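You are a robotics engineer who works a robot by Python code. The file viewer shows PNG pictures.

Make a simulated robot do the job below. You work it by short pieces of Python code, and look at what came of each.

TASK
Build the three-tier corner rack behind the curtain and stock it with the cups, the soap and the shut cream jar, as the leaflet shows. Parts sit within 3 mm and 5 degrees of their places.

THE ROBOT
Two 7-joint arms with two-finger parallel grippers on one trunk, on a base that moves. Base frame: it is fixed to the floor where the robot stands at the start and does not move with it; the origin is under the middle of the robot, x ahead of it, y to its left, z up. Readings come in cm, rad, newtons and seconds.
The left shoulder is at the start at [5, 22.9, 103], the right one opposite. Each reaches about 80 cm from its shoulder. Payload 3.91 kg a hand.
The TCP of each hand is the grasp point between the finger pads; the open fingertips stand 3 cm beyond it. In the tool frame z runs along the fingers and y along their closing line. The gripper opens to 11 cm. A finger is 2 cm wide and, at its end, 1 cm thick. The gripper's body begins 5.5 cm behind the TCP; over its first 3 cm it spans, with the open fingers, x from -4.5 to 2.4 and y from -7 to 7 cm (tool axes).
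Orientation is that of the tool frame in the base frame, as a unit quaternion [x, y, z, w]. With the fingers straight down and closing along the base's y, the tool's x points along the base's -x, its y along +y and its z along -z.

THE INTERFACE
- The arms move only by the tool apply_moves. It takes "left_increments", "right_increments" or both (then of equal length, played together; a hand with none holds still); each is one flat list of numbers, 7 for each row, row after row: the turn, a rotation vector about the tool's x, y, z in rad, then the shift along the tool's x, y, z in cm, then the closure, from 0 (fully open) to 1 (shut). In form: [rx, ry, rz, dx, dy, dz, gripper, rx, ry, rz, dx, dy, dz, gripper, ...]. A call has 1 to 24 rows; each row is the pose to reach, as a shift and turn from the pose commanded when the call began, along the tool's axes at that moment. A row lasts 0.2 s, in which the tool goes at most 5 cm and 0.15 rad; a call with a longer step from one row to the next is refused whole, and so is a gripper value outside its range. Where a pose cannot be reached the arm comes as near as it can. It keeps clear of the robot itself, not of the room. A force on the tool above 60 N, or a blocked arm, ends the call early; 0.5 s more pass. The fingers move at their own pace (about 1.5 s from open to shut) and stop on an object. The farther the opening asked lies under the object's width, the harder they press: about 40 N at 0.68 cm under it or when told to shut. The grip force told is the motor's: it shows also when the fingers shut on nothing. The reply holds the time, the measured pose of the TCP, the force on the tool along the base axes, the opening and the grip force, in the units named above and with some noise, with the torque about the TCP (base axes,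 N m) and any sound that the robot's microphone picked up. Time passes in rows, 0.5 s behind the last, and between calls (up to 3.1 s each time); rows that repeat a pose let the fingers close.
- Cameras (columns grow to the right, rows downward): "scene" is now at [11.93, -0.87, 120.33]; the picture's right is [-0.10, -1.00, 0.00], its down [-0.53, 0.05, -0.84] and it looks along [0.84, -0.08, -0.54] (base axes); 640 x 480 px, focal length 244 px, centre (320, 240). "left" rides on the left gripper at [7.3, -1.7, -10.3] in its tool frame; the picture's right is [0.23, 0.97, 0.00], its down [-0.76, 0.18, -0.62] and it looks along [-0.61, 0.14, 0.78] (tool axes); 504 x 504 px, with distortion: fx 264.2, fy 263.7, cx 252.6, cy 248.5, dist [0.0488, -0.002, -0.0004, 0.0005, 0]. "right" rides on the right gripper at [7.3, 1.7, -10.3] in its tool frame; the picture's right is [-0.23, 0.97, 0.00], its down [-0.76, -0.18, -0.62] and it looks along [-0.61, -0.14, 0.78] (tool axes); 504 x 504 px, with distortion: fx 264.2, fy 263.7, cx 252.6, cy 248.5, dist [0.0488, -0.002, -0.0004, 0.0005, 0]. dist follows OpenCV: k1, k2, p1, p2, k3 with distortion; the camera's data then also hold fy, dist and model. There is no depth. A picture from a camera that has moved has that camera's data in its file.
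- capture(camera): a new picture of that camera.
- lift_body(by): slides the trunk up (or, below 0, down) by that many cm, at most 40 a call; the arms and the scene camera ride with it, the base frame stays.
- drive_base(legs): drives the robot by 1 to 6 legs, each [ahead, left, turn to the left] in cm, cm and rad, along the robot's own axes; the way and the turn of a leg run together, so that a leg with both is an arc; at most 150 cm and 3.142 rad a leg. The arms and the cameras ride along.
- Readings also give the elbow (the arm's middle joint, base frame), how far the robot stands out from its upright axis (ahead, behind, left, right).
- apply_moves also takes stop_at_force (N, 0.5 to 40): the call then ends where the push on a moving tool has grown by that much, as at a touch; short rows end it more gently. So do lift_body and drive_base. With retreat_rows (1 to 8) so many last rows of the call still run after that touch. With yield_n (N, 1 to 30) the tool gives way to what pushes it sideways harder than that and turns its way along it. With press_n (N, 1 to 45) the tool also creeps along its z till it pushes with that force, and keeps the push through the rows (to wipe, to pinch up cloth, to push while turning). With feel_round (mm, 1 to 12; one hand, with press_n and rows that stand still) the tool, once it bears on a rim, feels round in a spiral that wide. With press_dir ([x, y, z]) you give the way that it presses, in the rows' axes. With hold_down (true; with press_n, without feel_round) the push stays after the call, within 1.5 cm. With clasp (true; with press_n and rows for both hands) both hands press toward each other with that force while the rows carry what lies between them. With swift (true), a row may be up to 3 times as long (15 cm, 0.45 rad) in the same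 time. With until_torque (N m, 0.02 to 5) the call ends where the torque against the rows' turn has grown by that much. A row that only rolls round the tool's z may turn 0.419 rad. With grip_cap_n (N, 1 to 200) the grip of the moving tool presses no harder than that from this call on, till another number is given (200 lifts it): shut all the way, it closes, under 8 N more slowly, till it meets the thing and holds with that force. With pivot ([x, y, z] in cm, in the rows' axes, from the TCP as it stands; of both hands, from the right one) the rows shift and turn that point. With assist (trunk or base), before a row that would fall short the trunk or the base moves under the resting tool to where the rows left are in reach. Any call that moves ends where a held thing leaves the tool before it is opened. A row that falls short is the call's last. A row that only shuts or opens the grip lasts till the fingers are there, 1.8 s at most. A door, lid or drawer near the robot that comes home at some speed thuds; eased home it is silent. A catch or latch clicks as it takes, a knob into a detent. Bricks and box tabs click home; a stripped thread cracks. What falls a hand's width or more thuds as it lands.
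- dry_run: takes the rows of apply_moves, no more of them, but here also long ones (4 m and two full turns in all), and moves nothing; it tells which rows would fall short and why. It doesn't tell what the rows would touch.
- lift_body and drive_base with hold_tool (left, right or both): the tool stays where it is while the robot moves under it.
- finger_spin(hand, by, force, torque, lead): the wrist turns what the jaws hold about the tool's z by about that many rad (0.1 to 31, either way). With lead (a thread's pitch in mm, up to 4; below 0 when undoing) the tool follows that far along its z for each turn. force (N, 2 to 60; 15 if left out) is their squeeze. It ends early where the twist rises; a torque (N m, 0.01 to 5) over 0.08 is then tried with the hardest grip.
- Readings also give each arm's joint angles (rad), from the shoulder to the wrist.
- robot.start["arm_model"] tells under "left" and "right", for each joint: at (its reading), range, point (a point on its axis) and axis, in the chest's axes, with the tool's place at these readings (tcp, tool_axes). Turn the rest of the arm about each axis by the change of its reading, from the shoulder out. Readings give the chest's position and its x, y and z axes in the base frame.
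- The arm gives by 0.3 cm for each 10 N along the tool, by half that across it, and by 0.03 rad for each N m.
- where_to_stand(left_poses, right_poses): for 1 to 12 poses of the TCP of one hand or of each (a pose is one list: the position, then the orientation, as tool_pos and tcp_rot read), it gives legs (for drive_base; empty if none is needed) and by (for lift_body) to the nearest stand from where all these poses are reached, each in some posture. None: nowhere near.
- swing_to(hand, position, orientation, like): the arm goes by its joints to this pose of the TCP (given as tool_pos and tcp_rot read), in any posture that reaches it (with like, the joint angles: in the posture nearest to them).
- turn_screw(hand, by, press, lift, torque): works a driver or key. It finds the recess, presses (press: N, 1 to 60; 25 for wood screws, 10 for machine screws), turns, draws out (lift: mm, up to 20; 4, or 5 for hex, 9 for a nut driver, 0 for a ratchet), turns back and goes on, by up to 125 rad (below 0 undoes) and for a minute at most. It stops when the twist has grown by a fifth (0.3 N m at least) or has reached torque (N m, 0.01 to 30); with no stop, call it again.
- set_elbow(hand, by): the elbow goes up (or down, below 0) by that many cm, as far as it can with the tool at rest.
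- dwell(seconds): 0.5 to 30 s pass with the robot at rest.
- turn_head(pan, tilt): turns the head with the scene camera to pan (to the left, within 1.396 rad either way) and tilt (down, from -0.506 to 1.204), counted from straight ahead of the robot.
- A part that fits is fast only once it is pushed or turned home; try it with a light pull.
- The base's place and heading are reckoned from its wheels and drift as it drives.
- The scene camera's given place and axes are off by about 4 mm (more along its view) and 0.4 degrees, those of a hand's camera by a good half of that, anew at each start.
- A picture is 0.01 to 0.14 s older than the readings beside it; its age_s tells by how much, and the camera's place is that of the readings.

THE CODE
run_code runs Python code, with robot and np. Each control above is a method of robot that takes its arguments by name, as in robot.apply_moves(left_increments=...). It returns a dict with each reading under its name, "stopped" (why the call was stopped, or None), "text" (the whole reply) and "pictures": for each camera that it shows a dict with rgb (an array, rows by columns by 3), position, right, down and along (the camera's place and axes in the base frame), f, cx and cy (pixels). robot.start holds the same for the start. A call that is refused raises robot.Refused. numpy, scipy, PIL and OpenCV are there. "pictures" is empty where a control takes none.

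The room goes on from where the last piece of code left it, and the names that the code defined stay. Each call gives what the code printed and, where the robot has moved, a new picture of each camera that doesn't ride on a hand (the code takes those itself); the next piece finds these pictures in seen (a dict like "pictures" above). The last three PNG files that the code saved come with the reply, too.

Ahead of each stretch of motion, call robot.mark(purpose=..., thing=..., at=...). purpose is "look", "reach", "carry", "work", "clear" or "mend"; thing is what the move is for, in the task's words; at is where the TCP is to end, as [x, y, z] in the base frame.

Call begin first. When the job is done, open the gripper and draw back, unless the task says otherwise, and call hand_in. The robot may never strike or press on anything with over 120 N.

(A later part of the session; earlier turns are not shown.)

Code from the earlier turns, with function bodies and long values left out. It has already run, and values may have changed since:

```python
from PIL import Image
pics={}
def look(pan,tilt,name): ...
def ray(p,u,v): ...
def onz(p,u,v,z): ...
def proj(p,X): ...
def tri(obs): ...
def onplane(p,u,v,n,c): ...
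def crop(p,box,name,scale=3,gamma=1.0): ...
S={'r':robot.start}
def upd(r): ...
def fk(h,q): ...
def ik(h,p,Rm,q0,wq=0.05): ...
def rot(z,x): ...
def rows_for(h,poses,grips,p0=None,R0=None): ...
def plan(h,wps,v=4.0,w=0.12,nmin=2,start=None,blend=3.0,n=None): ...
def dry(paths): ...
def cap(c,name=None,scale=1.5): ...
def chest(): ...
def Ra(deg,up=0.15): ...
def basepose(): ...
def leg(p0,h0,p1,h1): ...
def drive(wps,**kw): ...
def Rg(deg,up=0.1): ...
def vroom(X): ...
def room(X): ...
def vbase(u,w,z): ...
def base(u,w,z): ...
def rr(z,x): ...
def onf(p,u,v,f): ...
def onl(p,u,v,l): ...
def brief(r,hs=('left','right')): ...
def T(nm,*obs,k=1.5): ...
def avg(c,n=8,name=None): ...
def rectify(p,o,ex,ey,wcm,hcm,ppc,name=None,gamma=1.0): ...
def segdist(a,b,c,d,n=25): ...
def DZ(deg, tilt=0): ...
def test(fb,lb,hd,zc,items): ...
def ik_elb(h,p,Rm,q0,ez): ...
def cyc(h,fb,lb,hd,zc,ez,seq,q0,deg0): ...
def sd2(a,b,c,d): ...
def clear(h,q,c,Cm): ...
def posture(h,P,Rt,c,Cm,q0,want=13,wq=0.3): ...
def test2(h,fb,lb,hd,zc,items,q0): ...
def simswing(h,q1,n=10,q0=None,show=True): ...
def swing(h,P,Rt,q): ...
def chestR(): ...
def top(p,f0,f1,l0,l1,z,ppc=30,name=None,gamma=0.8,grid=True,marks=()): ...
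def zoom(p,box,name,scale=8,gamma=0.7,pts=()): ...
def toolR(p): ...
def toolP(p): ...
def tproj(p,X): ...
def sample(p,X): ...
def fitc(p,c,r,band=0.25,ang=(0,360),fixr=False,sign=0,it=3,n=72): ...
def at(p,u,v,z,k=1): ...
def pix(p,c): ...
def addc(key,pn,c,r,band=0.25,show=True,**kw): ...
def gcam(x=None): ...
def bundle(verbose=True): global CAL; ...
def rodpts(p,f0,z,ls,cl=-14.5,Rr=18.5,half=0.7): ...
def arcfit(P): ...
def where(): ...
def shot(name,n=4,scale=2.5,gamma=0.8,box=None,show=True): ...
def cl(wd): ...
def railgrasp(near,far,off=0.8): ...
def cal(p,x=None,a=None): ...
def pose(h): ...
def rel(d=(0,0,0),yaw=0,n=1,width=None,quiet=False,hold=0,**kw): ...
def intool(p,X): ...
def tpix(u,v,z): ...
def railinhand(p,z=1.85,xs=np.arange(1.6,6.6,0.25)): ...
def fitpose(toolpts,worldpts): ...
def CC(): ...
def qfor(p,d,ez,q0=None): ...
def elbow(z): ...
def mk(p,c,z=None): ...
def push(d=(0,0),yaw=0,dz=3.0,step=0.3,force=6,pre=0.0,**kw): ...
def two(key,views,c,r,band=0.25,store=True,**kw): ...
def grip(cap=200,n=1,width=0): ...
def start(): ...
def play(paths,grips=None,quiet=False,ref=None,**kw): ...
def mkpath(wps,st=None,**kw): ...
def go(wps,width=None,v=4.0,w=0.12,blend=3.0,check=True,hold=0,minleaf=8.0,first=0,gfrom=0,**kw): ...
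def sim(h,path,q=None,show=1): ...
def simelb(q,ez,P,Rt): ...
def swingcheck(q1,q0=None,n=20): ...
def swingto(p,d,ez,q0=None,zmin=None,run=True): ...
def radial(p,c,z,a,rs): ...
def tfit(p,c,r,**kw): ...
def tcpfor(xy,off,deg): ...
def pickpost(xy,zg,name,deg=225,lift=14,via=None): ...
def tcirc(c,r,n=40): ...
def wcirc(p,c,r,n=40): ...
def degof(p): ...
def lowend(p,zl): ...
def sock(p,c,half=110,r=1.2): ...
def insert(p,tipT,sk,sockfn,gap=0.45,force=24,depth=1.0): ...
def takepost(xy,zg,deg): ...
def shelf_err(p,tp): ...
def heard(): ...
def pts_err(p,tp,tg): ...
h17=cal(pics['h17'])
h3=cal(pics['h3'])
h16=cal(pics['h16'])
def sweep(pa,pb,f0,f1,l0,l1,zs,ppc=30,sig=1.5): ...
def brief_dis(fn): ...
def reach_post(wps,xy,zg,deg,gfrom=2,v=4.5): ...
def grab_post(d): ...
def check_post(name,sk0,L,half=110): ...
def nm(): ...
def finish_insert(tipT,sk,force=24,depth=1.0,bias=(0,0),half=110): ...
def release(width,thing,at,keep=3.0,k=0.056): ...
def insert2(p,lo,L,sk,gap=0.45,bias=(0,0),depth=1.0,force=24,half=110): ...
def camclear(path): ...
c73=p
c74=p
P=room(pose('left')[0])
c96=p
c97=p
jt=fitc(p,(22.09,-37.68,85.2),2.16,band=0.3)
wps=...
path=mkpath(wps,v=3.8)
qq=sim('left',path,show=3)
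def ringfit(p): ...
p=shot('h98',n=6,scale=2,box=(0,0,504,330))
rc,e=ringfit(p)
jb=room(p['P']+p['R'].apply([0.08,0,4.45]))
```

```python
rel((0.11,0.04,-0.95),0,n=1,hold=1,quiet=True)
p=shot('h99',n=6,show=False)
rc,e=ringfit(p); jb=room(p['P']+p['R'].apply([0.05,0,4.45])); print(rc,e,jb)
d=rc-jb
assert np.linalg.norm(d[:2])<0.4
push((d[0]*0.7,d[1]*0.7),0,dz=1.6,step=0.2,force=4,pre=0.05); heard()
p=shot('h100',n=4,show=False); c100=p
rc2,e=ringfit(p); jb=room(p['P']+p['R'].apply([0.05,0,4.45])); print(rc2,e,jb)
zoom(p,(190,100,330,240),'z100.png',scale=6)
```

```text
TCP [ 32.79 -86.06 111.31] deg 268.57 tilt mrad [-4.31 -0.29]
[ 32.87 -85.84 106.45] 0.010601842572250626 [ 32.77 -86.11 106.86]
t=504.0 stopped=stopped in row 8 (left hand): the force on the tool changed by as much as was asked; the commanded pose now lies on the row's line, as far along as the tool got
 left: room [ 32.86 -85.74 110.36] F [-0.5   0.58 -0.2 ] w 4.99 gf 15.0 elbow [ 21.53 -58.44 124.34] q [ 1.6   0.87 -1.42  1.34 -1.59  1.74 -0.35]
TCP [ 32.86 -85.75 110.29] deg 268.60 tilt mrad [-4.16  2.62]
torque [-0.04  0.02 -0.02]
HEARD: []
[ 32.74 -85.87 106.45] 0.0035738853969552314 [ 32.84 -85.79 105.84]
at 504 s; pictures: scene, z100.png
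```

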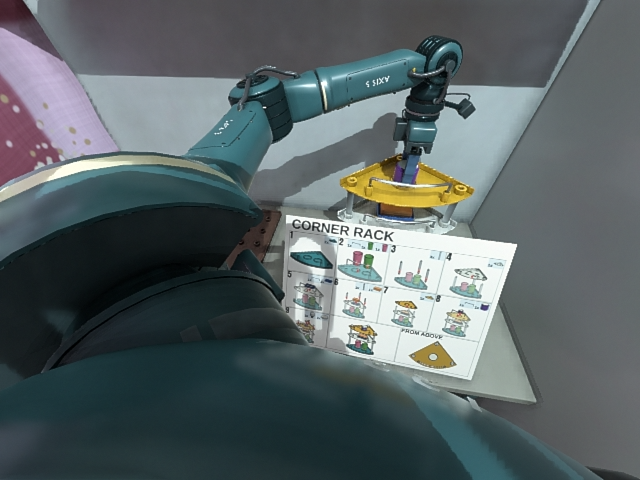

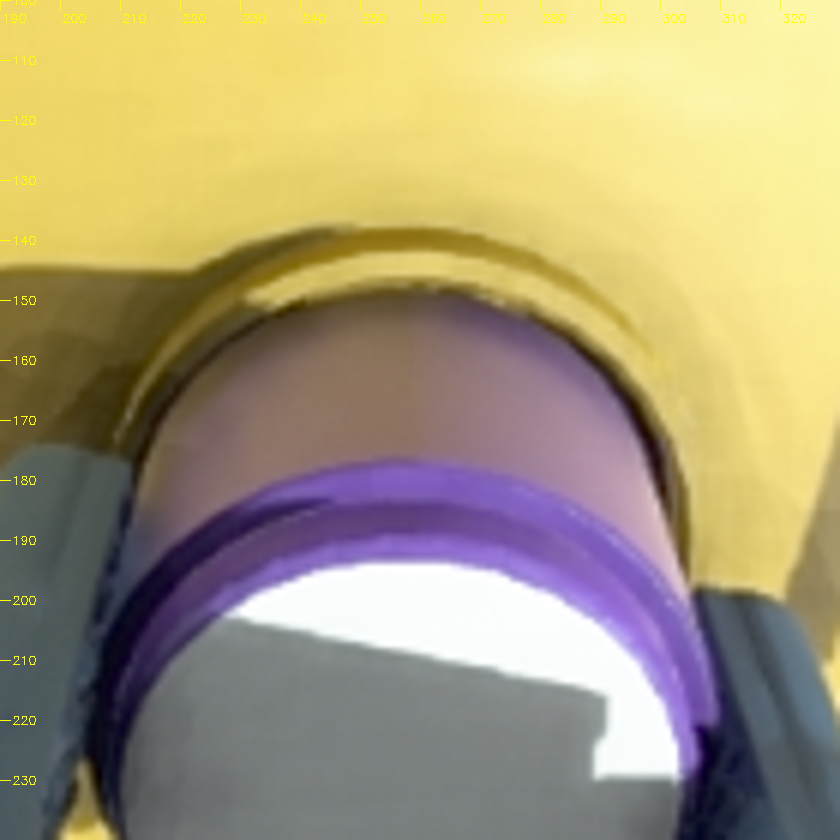

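```python
def cr(q_,box,s=9,g=0.7):
    a=np.clip(255*(np.asarray(q_['rgb'],float)/255)**g,0,255).astype(np.uint8)[box[1]:box[3],box[0]:box[2]]
    return np.array(Image.fromarray(a).resize((a.shape[1]*s,a.shape[0]*s),Image.BICUBIC))
Image.fromarray(np.hstack([cr(c74,(385,195,455,265),7),cr(c97,(420,235,490,305),7),cr(c96,(415,130,485,200),7)])).save('knobs.png')
row=[top(q_,4,12,-49,-32,82.6,ppc=30) for q_ in (c96,c73,h3)]
row2=[top(q_,4,12,-49,-32,82.6,ppc=30) for q_ in (c74,c97,h16)]
Image.fromarray(np.vstack([np.hstack(row),np.hstack(row2)])).save('knobs2.png')
lf=pics['lf2'] if 'lf2' in pics else None
```

```text
at 504 s; pictures: knobs.png, knobs2.png
```

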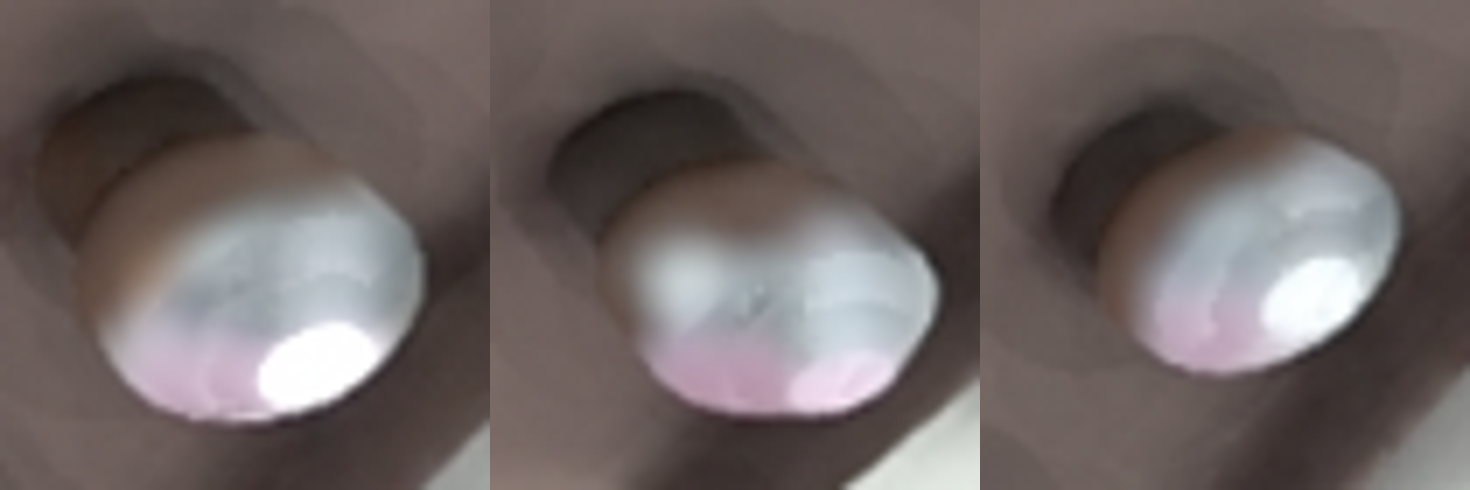

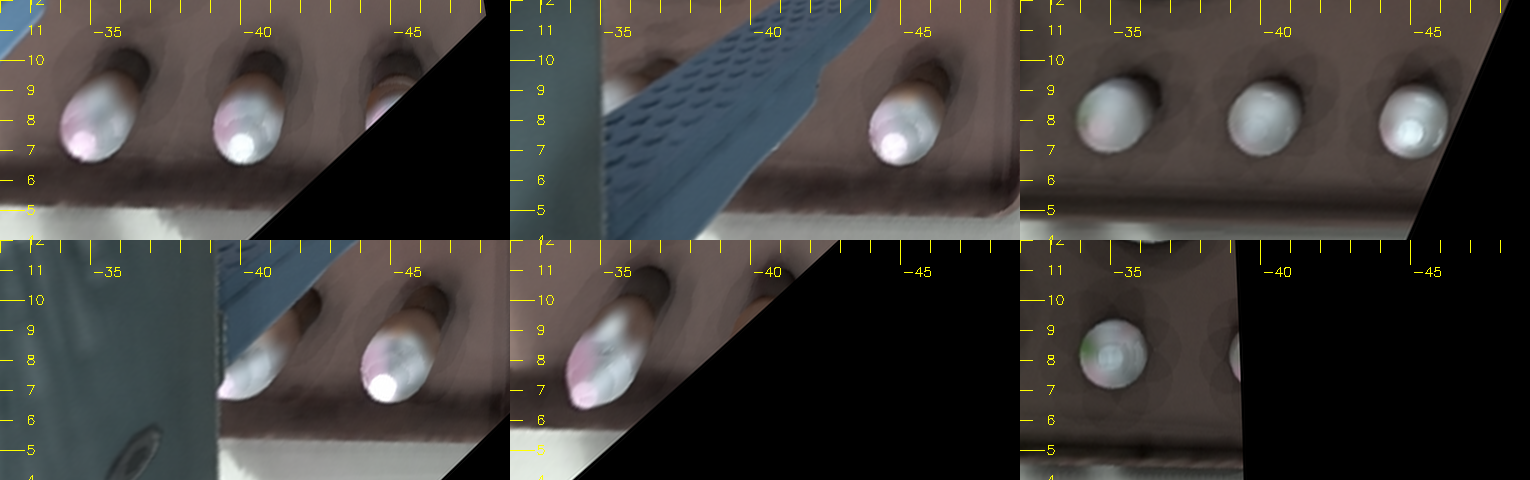

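```python
K=[(8.25,-35.15),(8.13,-40.15),(8.03,-45.15)]
prof=[(80.45,0.8),(81.45,0.8),(81.85,1.1),(82.7,1.1),(83.4,0.85),(83.85,0.48)]
pts=[]
for z,r_ in prof: pts+=list(wcirc(c97,(*K[0],z),r_,n=50))
zoom(c97,(420,240,490,305),'zk1.png',scale=12,pts=pts)
pts=[]
for z,r_ in prof: pts+=list(wcirc(c74,(*K[2],z),r_,n=50))
zoom(c74,(385,197,455,262),'zk2.png',scale=12,pts=pts)
S['cmd']=None
for k_ in K:
    wps=[((32.8,-85.8,116),269),((31,-62,116),269),((24,-44,104),265),((k_[0]+1,k_[1],93),255),((k_[0],k_[1],85.0),255)]
    path=mkpath(wps,v=4.5); print('cam',camclear(path)); qq=sim('left',path,show=6)
```

```text
cam 12.929958661413485
sim 0 [ 32.84 -85.77 112.54] elb [ 21.5  -58.72 125.12] q [ 1.64  0.86 -1.41  1.33 -1.57  1.79 -0.35] e0.00 leaf 16.9 least 16.9
sim 6 [ 30.9  -62.51 115.7 ] elb [ 14.34 -39.72 124.19] q [ 1.71  1.52 -1.35  1.75 -1.5   1.92 -0.57] e0.00 leaf 23.7 least 16.9
sim 12 [ 21.26 -42.36 101.96] elb [ -5.6  -28.85 121.76] q [ 1.64  2.28 -1.67  2.04 -1.63  1.55 -1.16] e0.00 leaf 22.5 least 16.9
sim 18 [  8.25 -35.15  85.  ] elb [-12.86 -28.77 124.45] q [ 1.47  2.5  -2.29  2.02 -1.88  0.84 -1.45] e0.00 leaf 27.0 least 16.9
cam 11.323738309746766
sim 0 [ 32.84 -85.77 112.49] elb [ 21.51 -58.71 125.1 ] q [ 1.64  0.86 -1.41  1.33 -1.57  1.79 -0.35] e0.00 leaf 16.9 least 16.9
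sim 6 [ 30.99 -63.02 115.82] elb [ 14.64 -40.1  124.26] q [ 1.71  1.51 -1.35  1.75 -1.5   1.93 -0.57] e0.00 leaf 23.5 least 16.9
sim 12 [ 21.85 -43.45 102.41] elb [ -4.53 -29.   121.84] q [ 1.64  2.24 -1.66  2.04 -1.63  1.56 -1.12] e0.00 leaf 22.0 least 16.9
sim 18 [  8.13 -40.15  85.  ] elb [-13.49 -28.87 121.6 ] q [ 1.58  2.52 -2.32  2.15 -2.05  0.97 -1.28] e0.00 leaf 22.5 least 16.9
cam 9.042386309907867
sim 0 [ 32.84 -85.77 112.49] elb [ 21.51 -58.71 125.1 ] q [ 1.64  0.86 -1.41  1.33 -1.58  1.79 -0.35] e0.00 leaf 16.9 least 16.9
sim 6 [ 31.01 -63.11 115.83] elb [ 14.7  -40.16 124.27] q [ 1.71  1.51 -1.35  1.75 -1.5   1.93 -0.56] e0.00 leaf 23.5 least 16.9
sim 12 [ 21.95 -44.17 102.5 ] elb [ -4.06 -29.08 121.87] q [ 1.64  2.23 -1.66  2.05 -1.62  1.56 -1.09] e0.00 leaf 21.6 least 16.9
sim 18 [  8.03 -45.15  85.  ] elb [-13.19 -29.22 118.15] q [ 1.72  2.52 -2.39  2.25 -2.18  1.12 -1.13] e0.00 leaf 18.2 least 16.9
at 504 s; pictures: zk1.png, zk2.png
```

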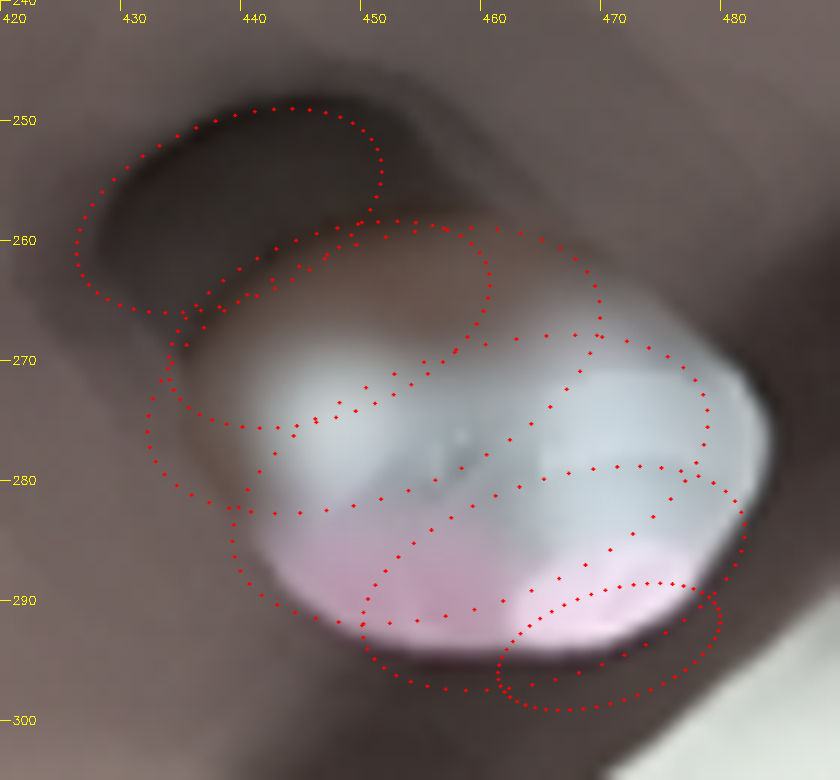

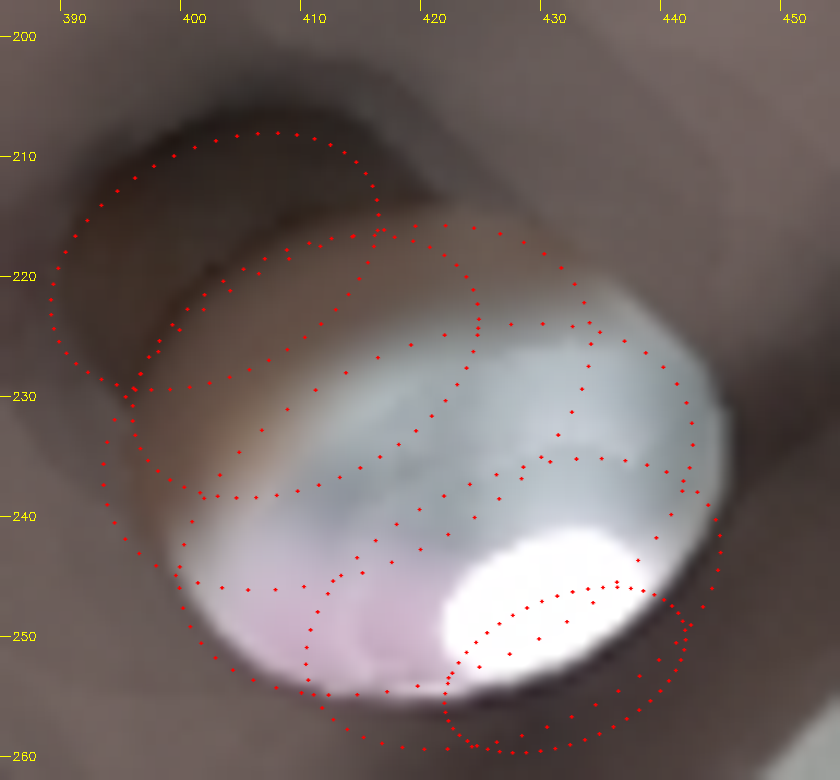

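```python
release(6.6,'cream jar',(32.8,-85.8,116))
p=shot('h101',n=3,show=False); zoom(p,(180,110,340,280),'z101.png',scale=5)
K=[(8.2,-35.2),(8.08,-40.2),(7.97,-45.2)]
k_=K[0]
wps=[((32.85,-85.75,115.5),269),((31,-62,116),262),((23,-42,104),245),((k_[0]+1,k_[1],93),226),((k_[0],k_[1],87.2),225)]
path=mkpath(wps,v=4.5); print('cam',camclear(path))
robot.mark(purpose='reach',thing='knob',at=list(base(k_[0],k_[1],85.0)))
go(wps,v=4.5,width=3.8,gfrom=3,hold=1)
p=shot('h102',n=4,scale=2,box=(0,0,504,330)); c102=p
def knobfit(p,k_,z=81.9):
    dgr=degof(p); c=np.array([k_[0],k_[1],z])
    for b in (0.4,0.15): c,r_,e=fitc(p,c,1.1,band=b,ang=(dgr-85,dgr+85),fixr=True)
    return c,e
kc,e=knobfit(p,k_); print(kc,e)
zoom(p,(210,130,300,230),'z102.png',scale=8,pts=list(wcirc(p,kc,1.1))+list(wcirc(p,(kc[0],kc[1],82.8),1.1))+list(wcirc(p,(kc[0],kc[1],83.4),0.5)))
```

```text
t=504.5 stopped=None
 left: room [ 32.95 -85.76 110.29] F [ 0.16 -0.16 -0.1 ] w 6.6 gf 0.1 elbow [ 21.61 -58.38 124.3 ] q [ 1.6   0.87 -1.42  1.35 -1.59  1.74 -0.35]
cam 13.164716337416333
sim 18 [  8.2 -35.2  87.2] elb [-13.39 -28.95 126.18] q [ 1.4   2.52 -2.21  2.07 -1.84  0.86 -1.99] e0.00 leaf 26.7 least 16.9
t=508.8 stopped=None
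 left: room [  7.95 -35.24  87.2 ] F [-0.23 -0.28 -0.5 ] w 3.8 gf 0.1 elbow [ -8.49 -29.46 130.7 ] q [ 1.17  2.38 -2.21  2.07 -1.77  0.63 -1.9 ]
TCP [  8.01 -35.27  87.15] deg 225.30 tilt mrad [-1.62 -0.18]
[  8.14 -34.72  81.9 ] 0.011802358296662499
at 509 s; pictures: scene, z101.png, h102.png, z102.png
```

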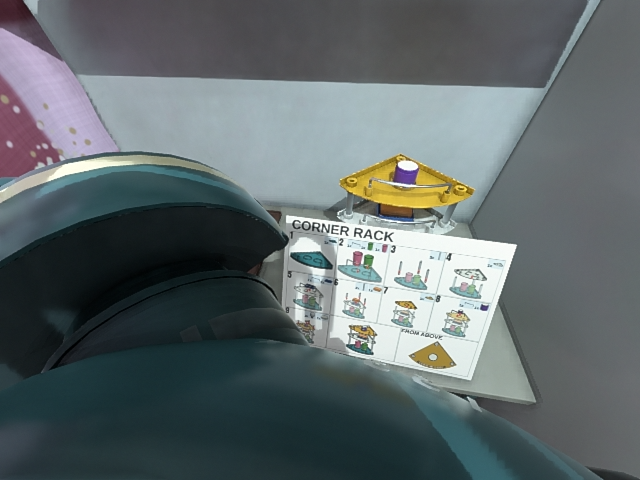

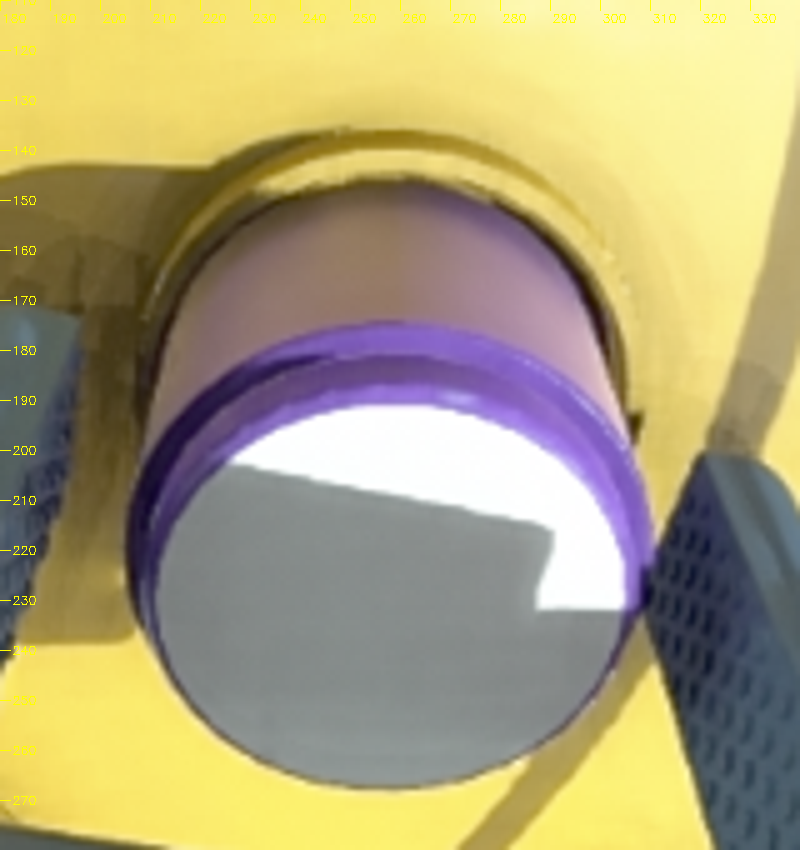

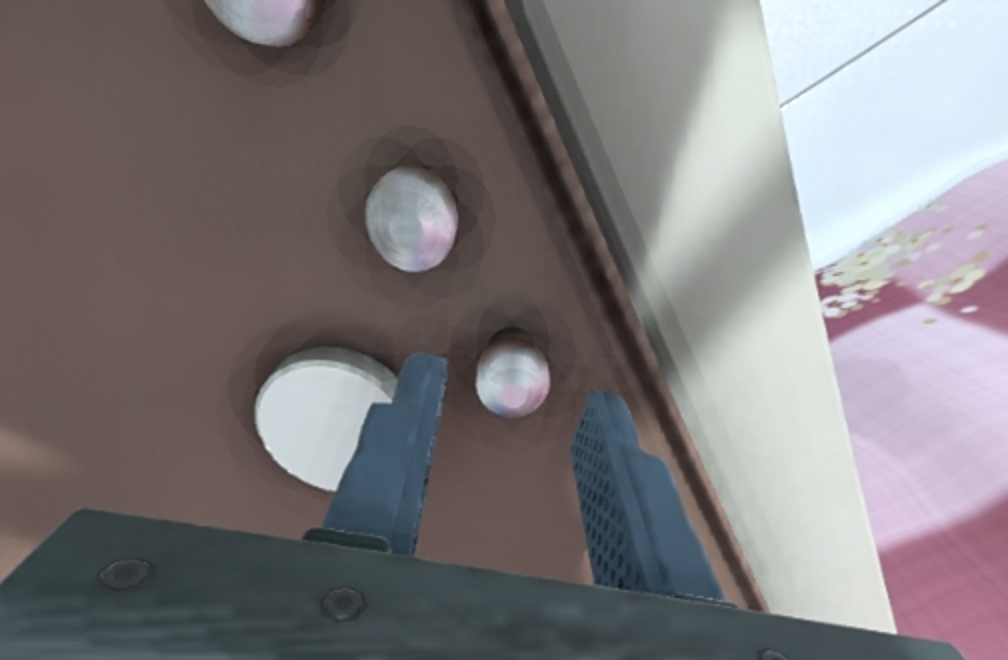

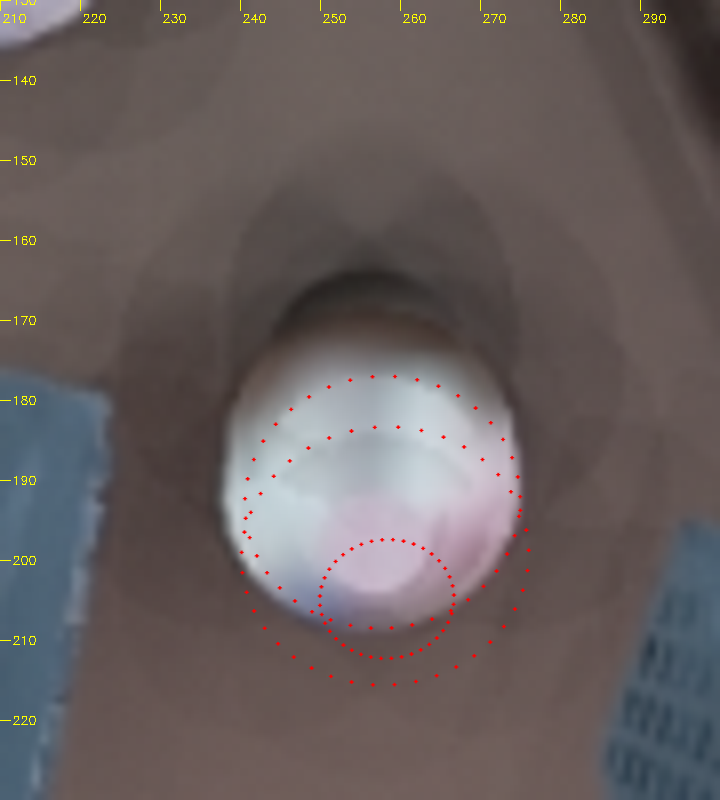

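```python
def knobfit(p,k_,z=82.8):
    dgr=degof(p); c=np.array([k_[0],k_[1],z])
    for b in (0.35,0.15): c,r_,e=fitc(p,c,1.13,band=b,ang=(dgr+85,dgr+275))
    return c,r_,e
kc,r_,e=knobfit(p,k_); print(kc,r_,e)
print(fitc(h17,(8.2,-35.2,82.5),1.1,band=0.3), fitc(p,(8.08,-40.2,82.5),1.1,band=0.3))
zoom(p,(210,130,300,230),'z102.png',scale=8,pts=list(wcirc(p,(kc[0],kc[1],81.9),1.1))+list(wcirc(p,(kc[0],kc[1],82.8),1.1))+list(wcirc(p,(kc[0],kc[1],83.4),0.45))+list(wcirc(p,(kc[0],kc[1],80.45),0.8)))
```

```text
[  7.96 -35.21  82.8 ] 1.0964514148619369 0.004123648061385776
(array([  8.18, -35.07,  82.5 ]), np.float64(1.1321087139949604), 0.009913882560700183) (array([  7.94, -40.2 ,  82.5 ]), np.float64(1.118612013372391), 0.01131987874301346)
at 509 s; pictures: z102.png
```

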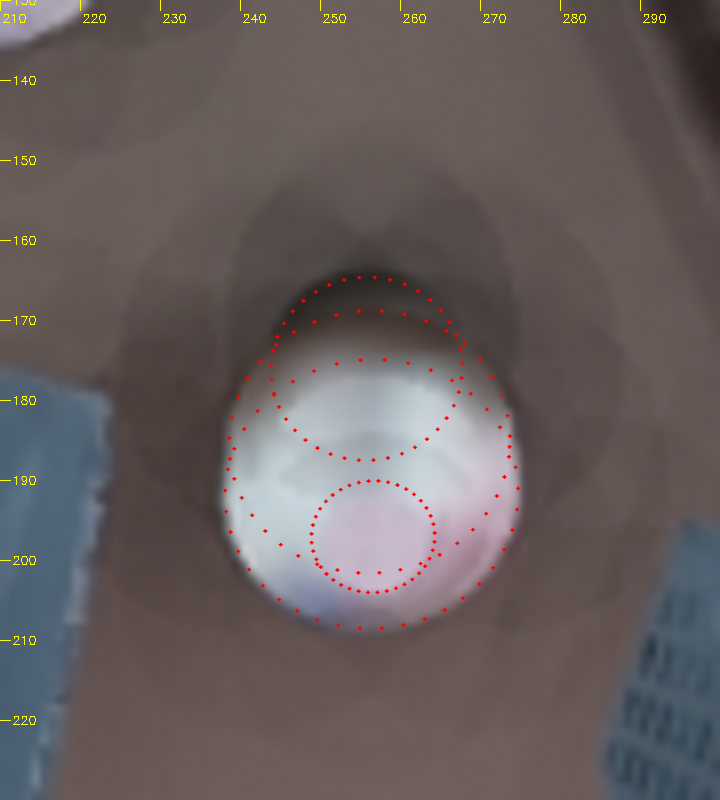

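```python
def grab_knob(p,kc):
    P0=room(p['P']); d=np.array([kc[0]-P0[0],kc[1]-P0[1],85.0-P0[2]])
    rel((d[0]*0.7,d[1]*0.7,d[2]),0,n=2,quiet=True,hold=1)
    r=grip(200)
    assert 1.9<r['left_gripper_width']<2.3, r['left_gripper_width']
    P=room(pose('left')[0]); print('held at',P); S['cmd']=None
    return P,P[2]-80.45
P,L=grab_knob(p,kc)
APy=np.array([42.74,-86.1,107.0]); RSy=np.array([30.45,-97.92,107.0]); LSy=np.array([30.96,-73.87,107.0])
p=shot('h103',n=3,show=False); c103=p
zoom(p,(210,150,300,250),'z103.png',scale=8,pts=list(tcirc((0,0,L-2.35),1.1))+list(tcirc((0,0,L-1.45),1.1))+list(tcirc((0,0,L-2.95),0.45)))
wps=[((P[0],P[1],89),225),((20,-40,103),220),((32,-56,113),205),((40.5,-73,115.5),192),((APy[0],APy[1],115),186),((APy[0],APy[1],107+L+1.5),186)]
qq=sim('left',mkpath(wps,v=4.2),show=2)
```

```text
TCP [  7.86 -35.13  85.02] deg 225.21 tilt mrad [-0.95 -1.  ]
t=510.5 stopped=None
 left: room [  7.92 -35.06  85.03] F [-0.22  0.35  0.9 ] w 1.99 gf 39.9 elbow [ -5.73 -29.32 130.18] q [ 1.15  2.3  -2.28  2.02 -1.8   0.53 -1.83]
held at [  7.9  -35.16  85.01]
sim 0 [  7.9  -35.16  87.01] elb [ -6.94 -29.72 131.59] q [ 1.1   2.35 -2.21  2.07 -1.76  0.56 -1.88] e0.00 leaf 26.9 least 26.9
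sim 2 [ 11.7  -36.68  93.39] elb [ -8.08 -30.48 134.18] q [ 1.03  2.42 -1.92  2.13 -1.57  0.76 -1.98] e0.00 leaf 24.7 least 24.7
sim 4 [ 16.75 -38.7   99.24] elb [ -7.04 -30.81 134.85] q [ 1.    2.4  -1.64  2.1  -1.41  0.97 -2.02] e0.00 leaf 23.9 least 23.9
sim 6 [ 21.53 -42.04 104.27] elb [ -4.07 -31.16 134.7 ] q [ 0.97  2.31 -1.38  2.03 -1.32  1.16 -2.01] e0.00 leaf 24.2 least 23.9
sim 8 [ 25.82 -47.75 107.85] elb [  0.99 -32.06 133.32] q [ 0.92  2.14 -1.12  1.96 -1.3   1.34 -1.94] e0.00 leaf 24.2 least 23.9
sim 10 [ 30.1  -53.47 111.42] elb [  7.08 -34.13 130.06] q [ 0.86  1.91 -0.84  1.82 -1.35  1.57 -1.9 ] e0.00 leaf 26.1 least 23.9
sim 12 [ 33.97 -59.95 113.58] elb [ 14.15 -39.34 123.27] q [ 0.96  1.53 -0.65  1.65 -1.57  1.89 -1.88] e0.00 leaf 23.4 least 23.4
sim 14 [ 37.52 -67.03 114.62] elb [ 18.87 -46.94 121.25] q [ 1.28  1.23 -0.84  1.43 -1.74  2.01 -1.96] e0.00 leaf 17.9 least 17.9
sim 16 [ 40.64 -74.26 115.41] elb [ 21.23 -54.71 122.37] q [ 1.46  0.98 -0.97  1.15 -1.86  2.   -2.08] e0.00 leaf 15.3 least 15.3
sim 18 [ 42.06 -82.11 115.15] elb [ 21.45 -62.75 123.89] q [ 1.55  0.72 -1.04  0.85 -1.94  1.94 -2.18] e0.00 leaf 15.8 least 15.1
sim 20 [ 42.74 -86.1  113.06] elb [ 20.64 -67.24 124.29] q [ 1.57  0.58 -1.07  0.64 -1.98  1.86 -2.27] e0.00 leaf 16.1 least 15.1
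at 511 s; pictures: scene, z103.png
```

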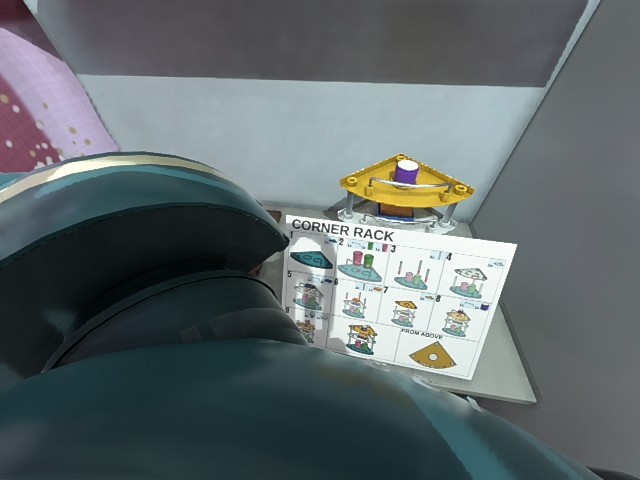

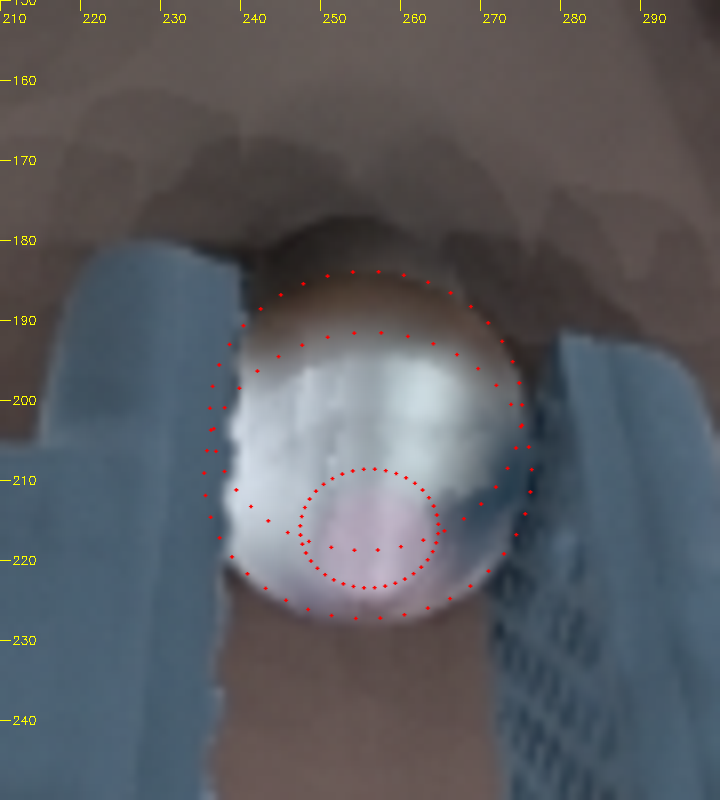

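```python
robot.mark(purpose='carry',thing='knob',at=list(base(APy[0],APy[1],106+L)))
go([((P[0],P[1],89),225),((20,-40,100),220),((31,-53,106),208)],v=4.2)
wps=[((37,-64,113),198),((41,-75,115),190),((APy[0],APy[1],114.8),186),((APy[0],APy[1],107+L+1.5),186)]
qq=sim('left',mkpath(wps,v=4.0),show=1)
```

```text
sim 10 [ 31. -53. 106.] elb [  7.78 -34.13 128.01] q [ 0.98  1.86 -1.08  1.8  -1.44  1.46 -1.9 ] e0.00 leaf 22.7 least 21.4
t=513.2 stopped=None
 left: room [ 31.07 -52.97 105.67] F [-0.82 -0.05  0.5 ] w 1.99 gf 40.5 elbow [  8.2  -34.6  129.13] q [ 0.84  1.87 -0.99  1.8  -1.41  1.41 -1.91]
TCP [ 31.1  -52.97 105.7 ] deg 207.91 tilt mrad [-0.83  5.92]
sim 0 [ 31.82 -54.5  106.96] elb [  9.   -35.05 128.24] q [ 0.85  1.82 -0.93  1.77 -1.42  1.48 -1.9 ] e0.00 leaf 23.1 least 23.1
sim 1 [ 33.46 -57.51 108.87] elb [ 11.69 -36.89 125.55] q [ 0.9   1.68 -0.82  1.7  -1.49  1.64 -1.9 ] e0.00 leaf 23.2 least 23.1
sim 2 [ 35.1  -60.51 110.78] elb [ 14.48 -39.74 122.85] q [ 0.99  1.51 -0.76  1.62 -1.59  1.8  -1.91] e0.00 leaf 22.2 least 22.2
sim 3 [ 36.7  -63.59 112.54] elb [ 16.99 -43.39 121.16] q [ 1.11  1.36 -0.75  1.52 -1.69  1.93 -1.95] e0.00 leaf 20.0 least 20.0
sim 4 [ 38.11 -67.05 113.55] elb [ 18.94 -47.26 120.49] q [ 1.22  1.22 -0.78  1.41 -1.78  2.   -1.99] e0.00 leaf 17.3 least 17.3
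sim 5 [ 39.43 -70.68 114.21] elb [ 20.31 -50.94 120.99] q [ 1.34  1.1  -0.87  1.29 -1.83  2.01 -2.04] e0.00 leaf 15.6 least 15.6
sim 6 [ 40.67 -74.33 114.8 ] elb [ 21.22 -54.87 121.67] q [ 1.42  0.97 -0.92  1.16 -1.89  2.01 -2.1 ] e0.00 leaf 14.7 least 14.7
sim 7 [ 41.49 -78.13 114.94] elb [ 21.6  -58.75 122.41] q [ 1.48  0.85 -0.95  1.02 -1.94  1.99 -2.15] e0.00 leaf 14.6 least 14.6
sim 8 [ 42.1  -82.01 114.87] elb [ 21.45 -62.82 123.4 ] q [ 1.53  0.72 -0.99  0.85 -1.98  1.95 -2.2 ] e0.00 leaf 15.4 least 14.6
sim 9 [ 42.69 -85.76 114.69] elb [ 20.59 -67.37 124.89] q [ 1.59  0.57 -1.03  0.63 -2.02  1.9  -2.28] e0.00 leaf 16.6 least 14.6
sim 10 [ 42.74 -86.1  113.06] elb [ 20.61 -67.38 124.04] q [ 1.56  0.57 -1.03  0.64 -2.02  1.87 -2.27] e0.00 leaf 15.9 least 14.6
at 513 s; pictures: scene
```

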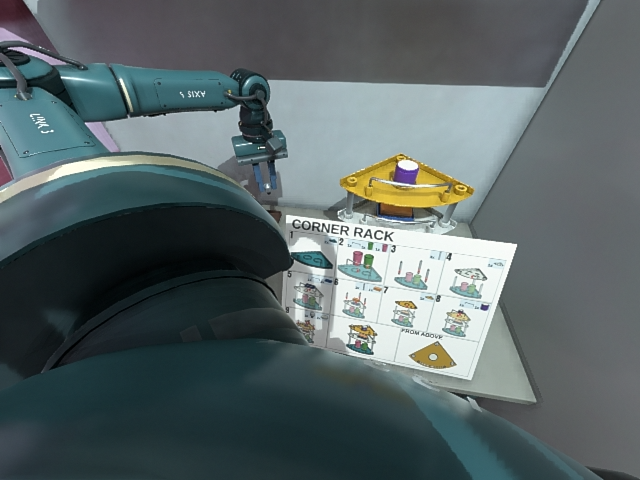

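```python
cm=S['cmd']
elbow(125.5)
S['cmd']=None
qq=sim('left',mkpath(wps,v=4.0),show=3)
assert 1.2<qq[0]<2.1
go(wps,v=4.0,hold=1)
def check_knob(name,sk0,L):
    p=shot(name,n=5,show=False)
    dgr=degof(p); c=np.array([0,0,L-2.35])
    for b in (0.3,0.15): c,r_,e1=tfit(p,c,1.1,band=b,ang=(dgr+110,dgr+250),fixr=True)
    sk,e2=sock(p,sk0,85)
    print('knob',c.round(2),round(e1,3),'sock',sk.round(2),round(e2,3),'tip',room(p['P']+p['R'].apply([c[0],c[1],L])).round(2))
    zoom(p,(200,130,320,250),name+'z.png',scale=7,pts=list(tcirc(c,1.1))+list(tcirc((c[0],c[1],L-1.45),1.1))+list(wcirc(p,sk,1.2))+list(wcirc(p,sk,0.6)))
    return p,c,sk
p,lo,sk=check_knob('h104',APy,L)
```

```text
t=514.2 stopped=None
 left: room [ 31.11 -52.99 105.72] F [ 0.06 -0.19 -0.6 ] w 1.99 gf 39.9 elbow [  7.75 -34.15 125.83] q [ 1.26  1.82 -1.28  1.8  -1.5   1.54 -1.9 ]
sim 0 [ 31.93 -54.51 106.7 ] elb [  9.21 -34.78 125.14] q [ 1.27  1.77 -1.25  1.77 -1.51  1.58 -1.89] e0.00 leaf 22.5 least 22.5
sim 3 [ 36.69 -63.55 112.5 ] elb [ 16.69 -42.75 123.06] q [ 1.42  1.4  -1.13  1.52 -1.61  1.86 -1.94] e0.00 leaf 21.3 least 21.3
sim 6 [ 40.66 -74.31 114.79] elb [ 21.08 -53.81 123.75] q [ 1.55  1.01 -1.16  1.16 -1.74  1.92 -2.08] e0.00 leaf 16.7 least 16.7
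sim 9 [ 42.69 -85.76 114.69] elb [ 20.64 -66.78 126.08] q [ 1.65  0.59 -1.24  0.63 -1.85  1.84 -2.26] e0.00 leaf 17.6 least 16.3
sim 10 [ 42.74 -86.1  113.06] elb [ 20.7  -66.81 125.27] q [ 1.62  0.59 -1.24  0.63 -1.84  1.82 -2.25] e0.00 leaf 16.9 least 16.3
sim 10 [ 42.74 -86.1  113.06] elb [ 20.7  -66.81 125.27] q [ 1.62  0.59 -1.24  0.63 -1.84  1.82 -2.25] e0.00 leaf 16.9 least 16.3
t=516.8 stopped=None
 left: room [ 42.85 -86.28 113.24] F [ 0.1   0.03 -0.7 ] w 1.99 gf 40.3 elbow [ 20.25 -67.06 125.71] q [ 1.64  0.58 -1.27  0.62 -1.82  1.81 -2.26]
TCP [ 42.84 -86.26 113.28] deg 186.07 tilt mrad [-0.64 -0.02]
knob [-0.04  0.    2.21] 0.005 sock [ 42.76 -86.09 107.  ] 0.005 tip [ 42.88 -86.25 108.71]
at 517 s; pictures: scene, h104z.png
```

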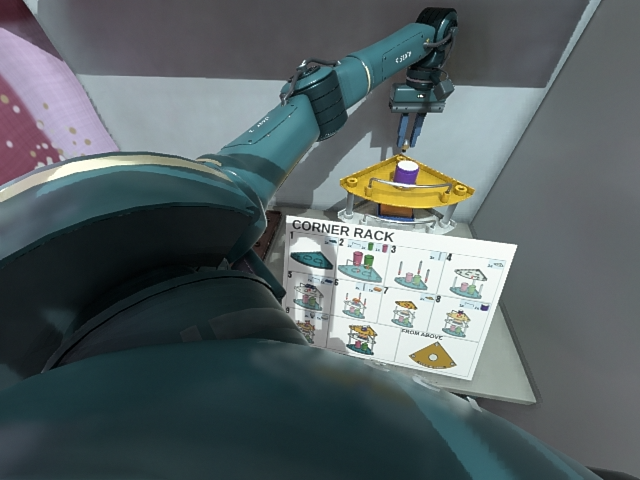

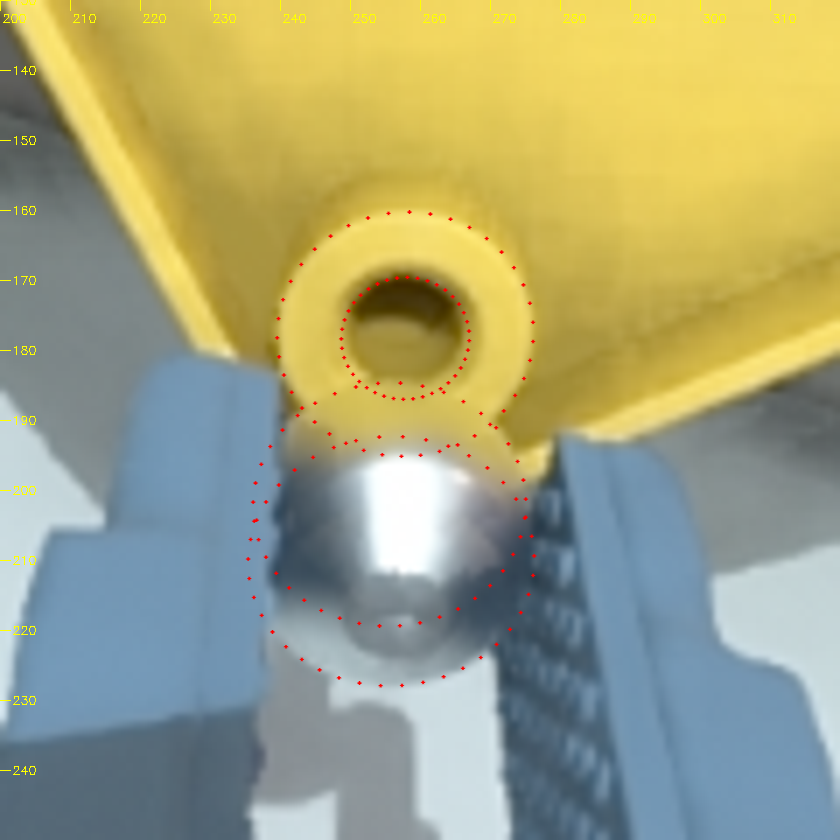

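```python
robot.mark(purpose='work',thing='knob',at=list(base(APy[0],APy[1],106+L)))
lo2=lo.copy(); lo2[0]+=0.03
p=insert2(p,lo2,L,sk,half=65,bias=(-0.02,0),gap=0.55)
zoom(p,(180,130,340,270),'z105.png',scale=6)
```

```text
TCP [ 42.48 -86.15 112.1 ] deg 186.02 tilt mrad [-1.15 -0.64]
mouth [ 42.66 -86.11 107.  ] e 0.005 left [ 0.14  0.04 -0.54]
t=520.4 stopped=None
 left: room [ 42.73 -86.04 110.47] F [ 1.23  2.07 23.9 ] w 1.99 gf 40.2 elbow [ 20.65 -66.45 123.91] q [ 1.57  0.62 -1.27  0.68 -1.81  1.75 -2.23]
  >> heard: snap
TCP [ 42.67 -86.1  110.43] deg 186.02 tilt mrad [10.23 -3.94]
torque [ 0.16 -0.02  0.01]
HEARD: ['heard: snap']
tip depth 1.14
at 520 s; pictures: scene, z105.png
```

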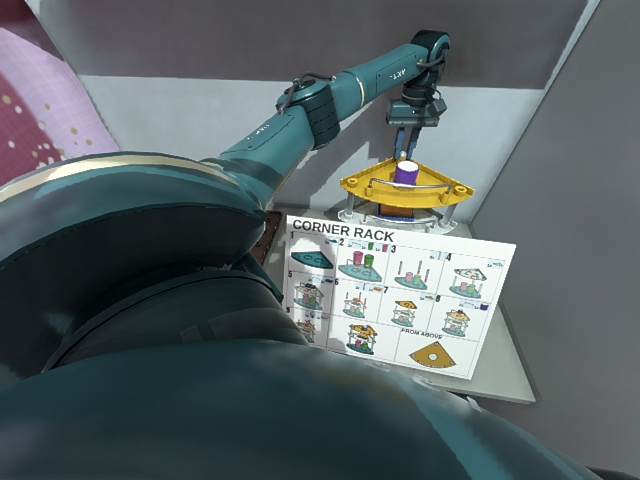

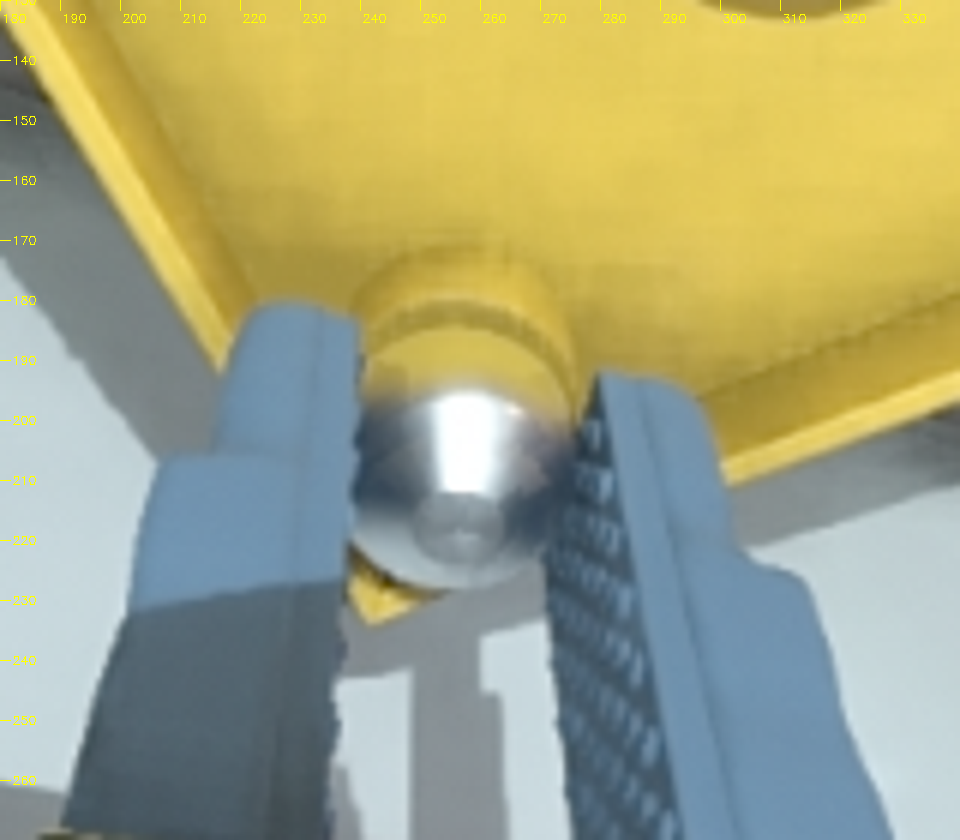

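```python
def reach_knob(first,k_,name):
    wps=first+[((23,-43,104),222),((k_[0]+1,k_[1],93),225),((k_[0],k_[1],87.2),225)]
    path=mkpath(wps,v=4.5); cc=camclear(path); print('cam',cc); assert cc>7
    robot.mark(purpose='reach',thing='knob',at=list(base(k_[0],k_[1],85.0)))
    go(wps,v=4.5,width=3.8,hold=1)
    p=shot(name,n=4,show=False)
    kc,r_,e=knobfit(p,k_); print(kc,r_,e)
    zoom(p,(200,120,310,240),name+'z.png',scale=6,pts=list(wcirc(p,(kc[0],kc[1],81.9),1.1))+list(wcirc(p,(kc[0],kc[1],82.8),1.1))+list(wcirc(p,(kc[0],kc[1],83.4),0.45)))
    return p,kc
release(3.8,'knob',(42.7,-86.1,115.5))
P=room(pose('left')[0])
p,kc=reach_knob([((P[0],P[1],115),186),((40.5,-74,115.5),192),((33,-58,113),208)],(7.94,-40.2),'h106')
```

```text
TCP [ 42.73 -86.1  110.51] deg 185.97 tilt mrad [1.4  1.84]
t=521.7 stopped=None
 left: room [ 42.63 -86.17 110.27] F [ 0.5  -0.26  0.1 ] w 3.81 gf 0.0 elbow [ 20.86 -66.19 124.11] q [ 1.57  0.62 -1.27  0.68 -1.81  1.76 -2.23]
cam 12.53187116424418
sim 18 [  7.94 -40.2   87.2 ] elb [-14.39 -28.92 122.88] q [ 1.54  2.55 -2.25  2.2  -2.    1.01 -1.82] e0.00 leaf 22.2 least 16.9
t=526.1 stopped=None
 left: room [  7.86 -40.23  87.22] F [0.16 0.47 0.  ] w 3.81 gf 0.1 elbow [ -6.31 -29.45 130.46] q [ 1.15  2.32 -2.2   2.19 -1.95  0.65 -1.62]
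TCP [  7.9  -40.22  87.13] deg 224.51 tilt mrad [-6.67 -4.76]
[  7.89 -40.22  82.8 ] 1.0935768127715746 0.004828703699713876
at 526 s; pictures: scene, h106z.png
```

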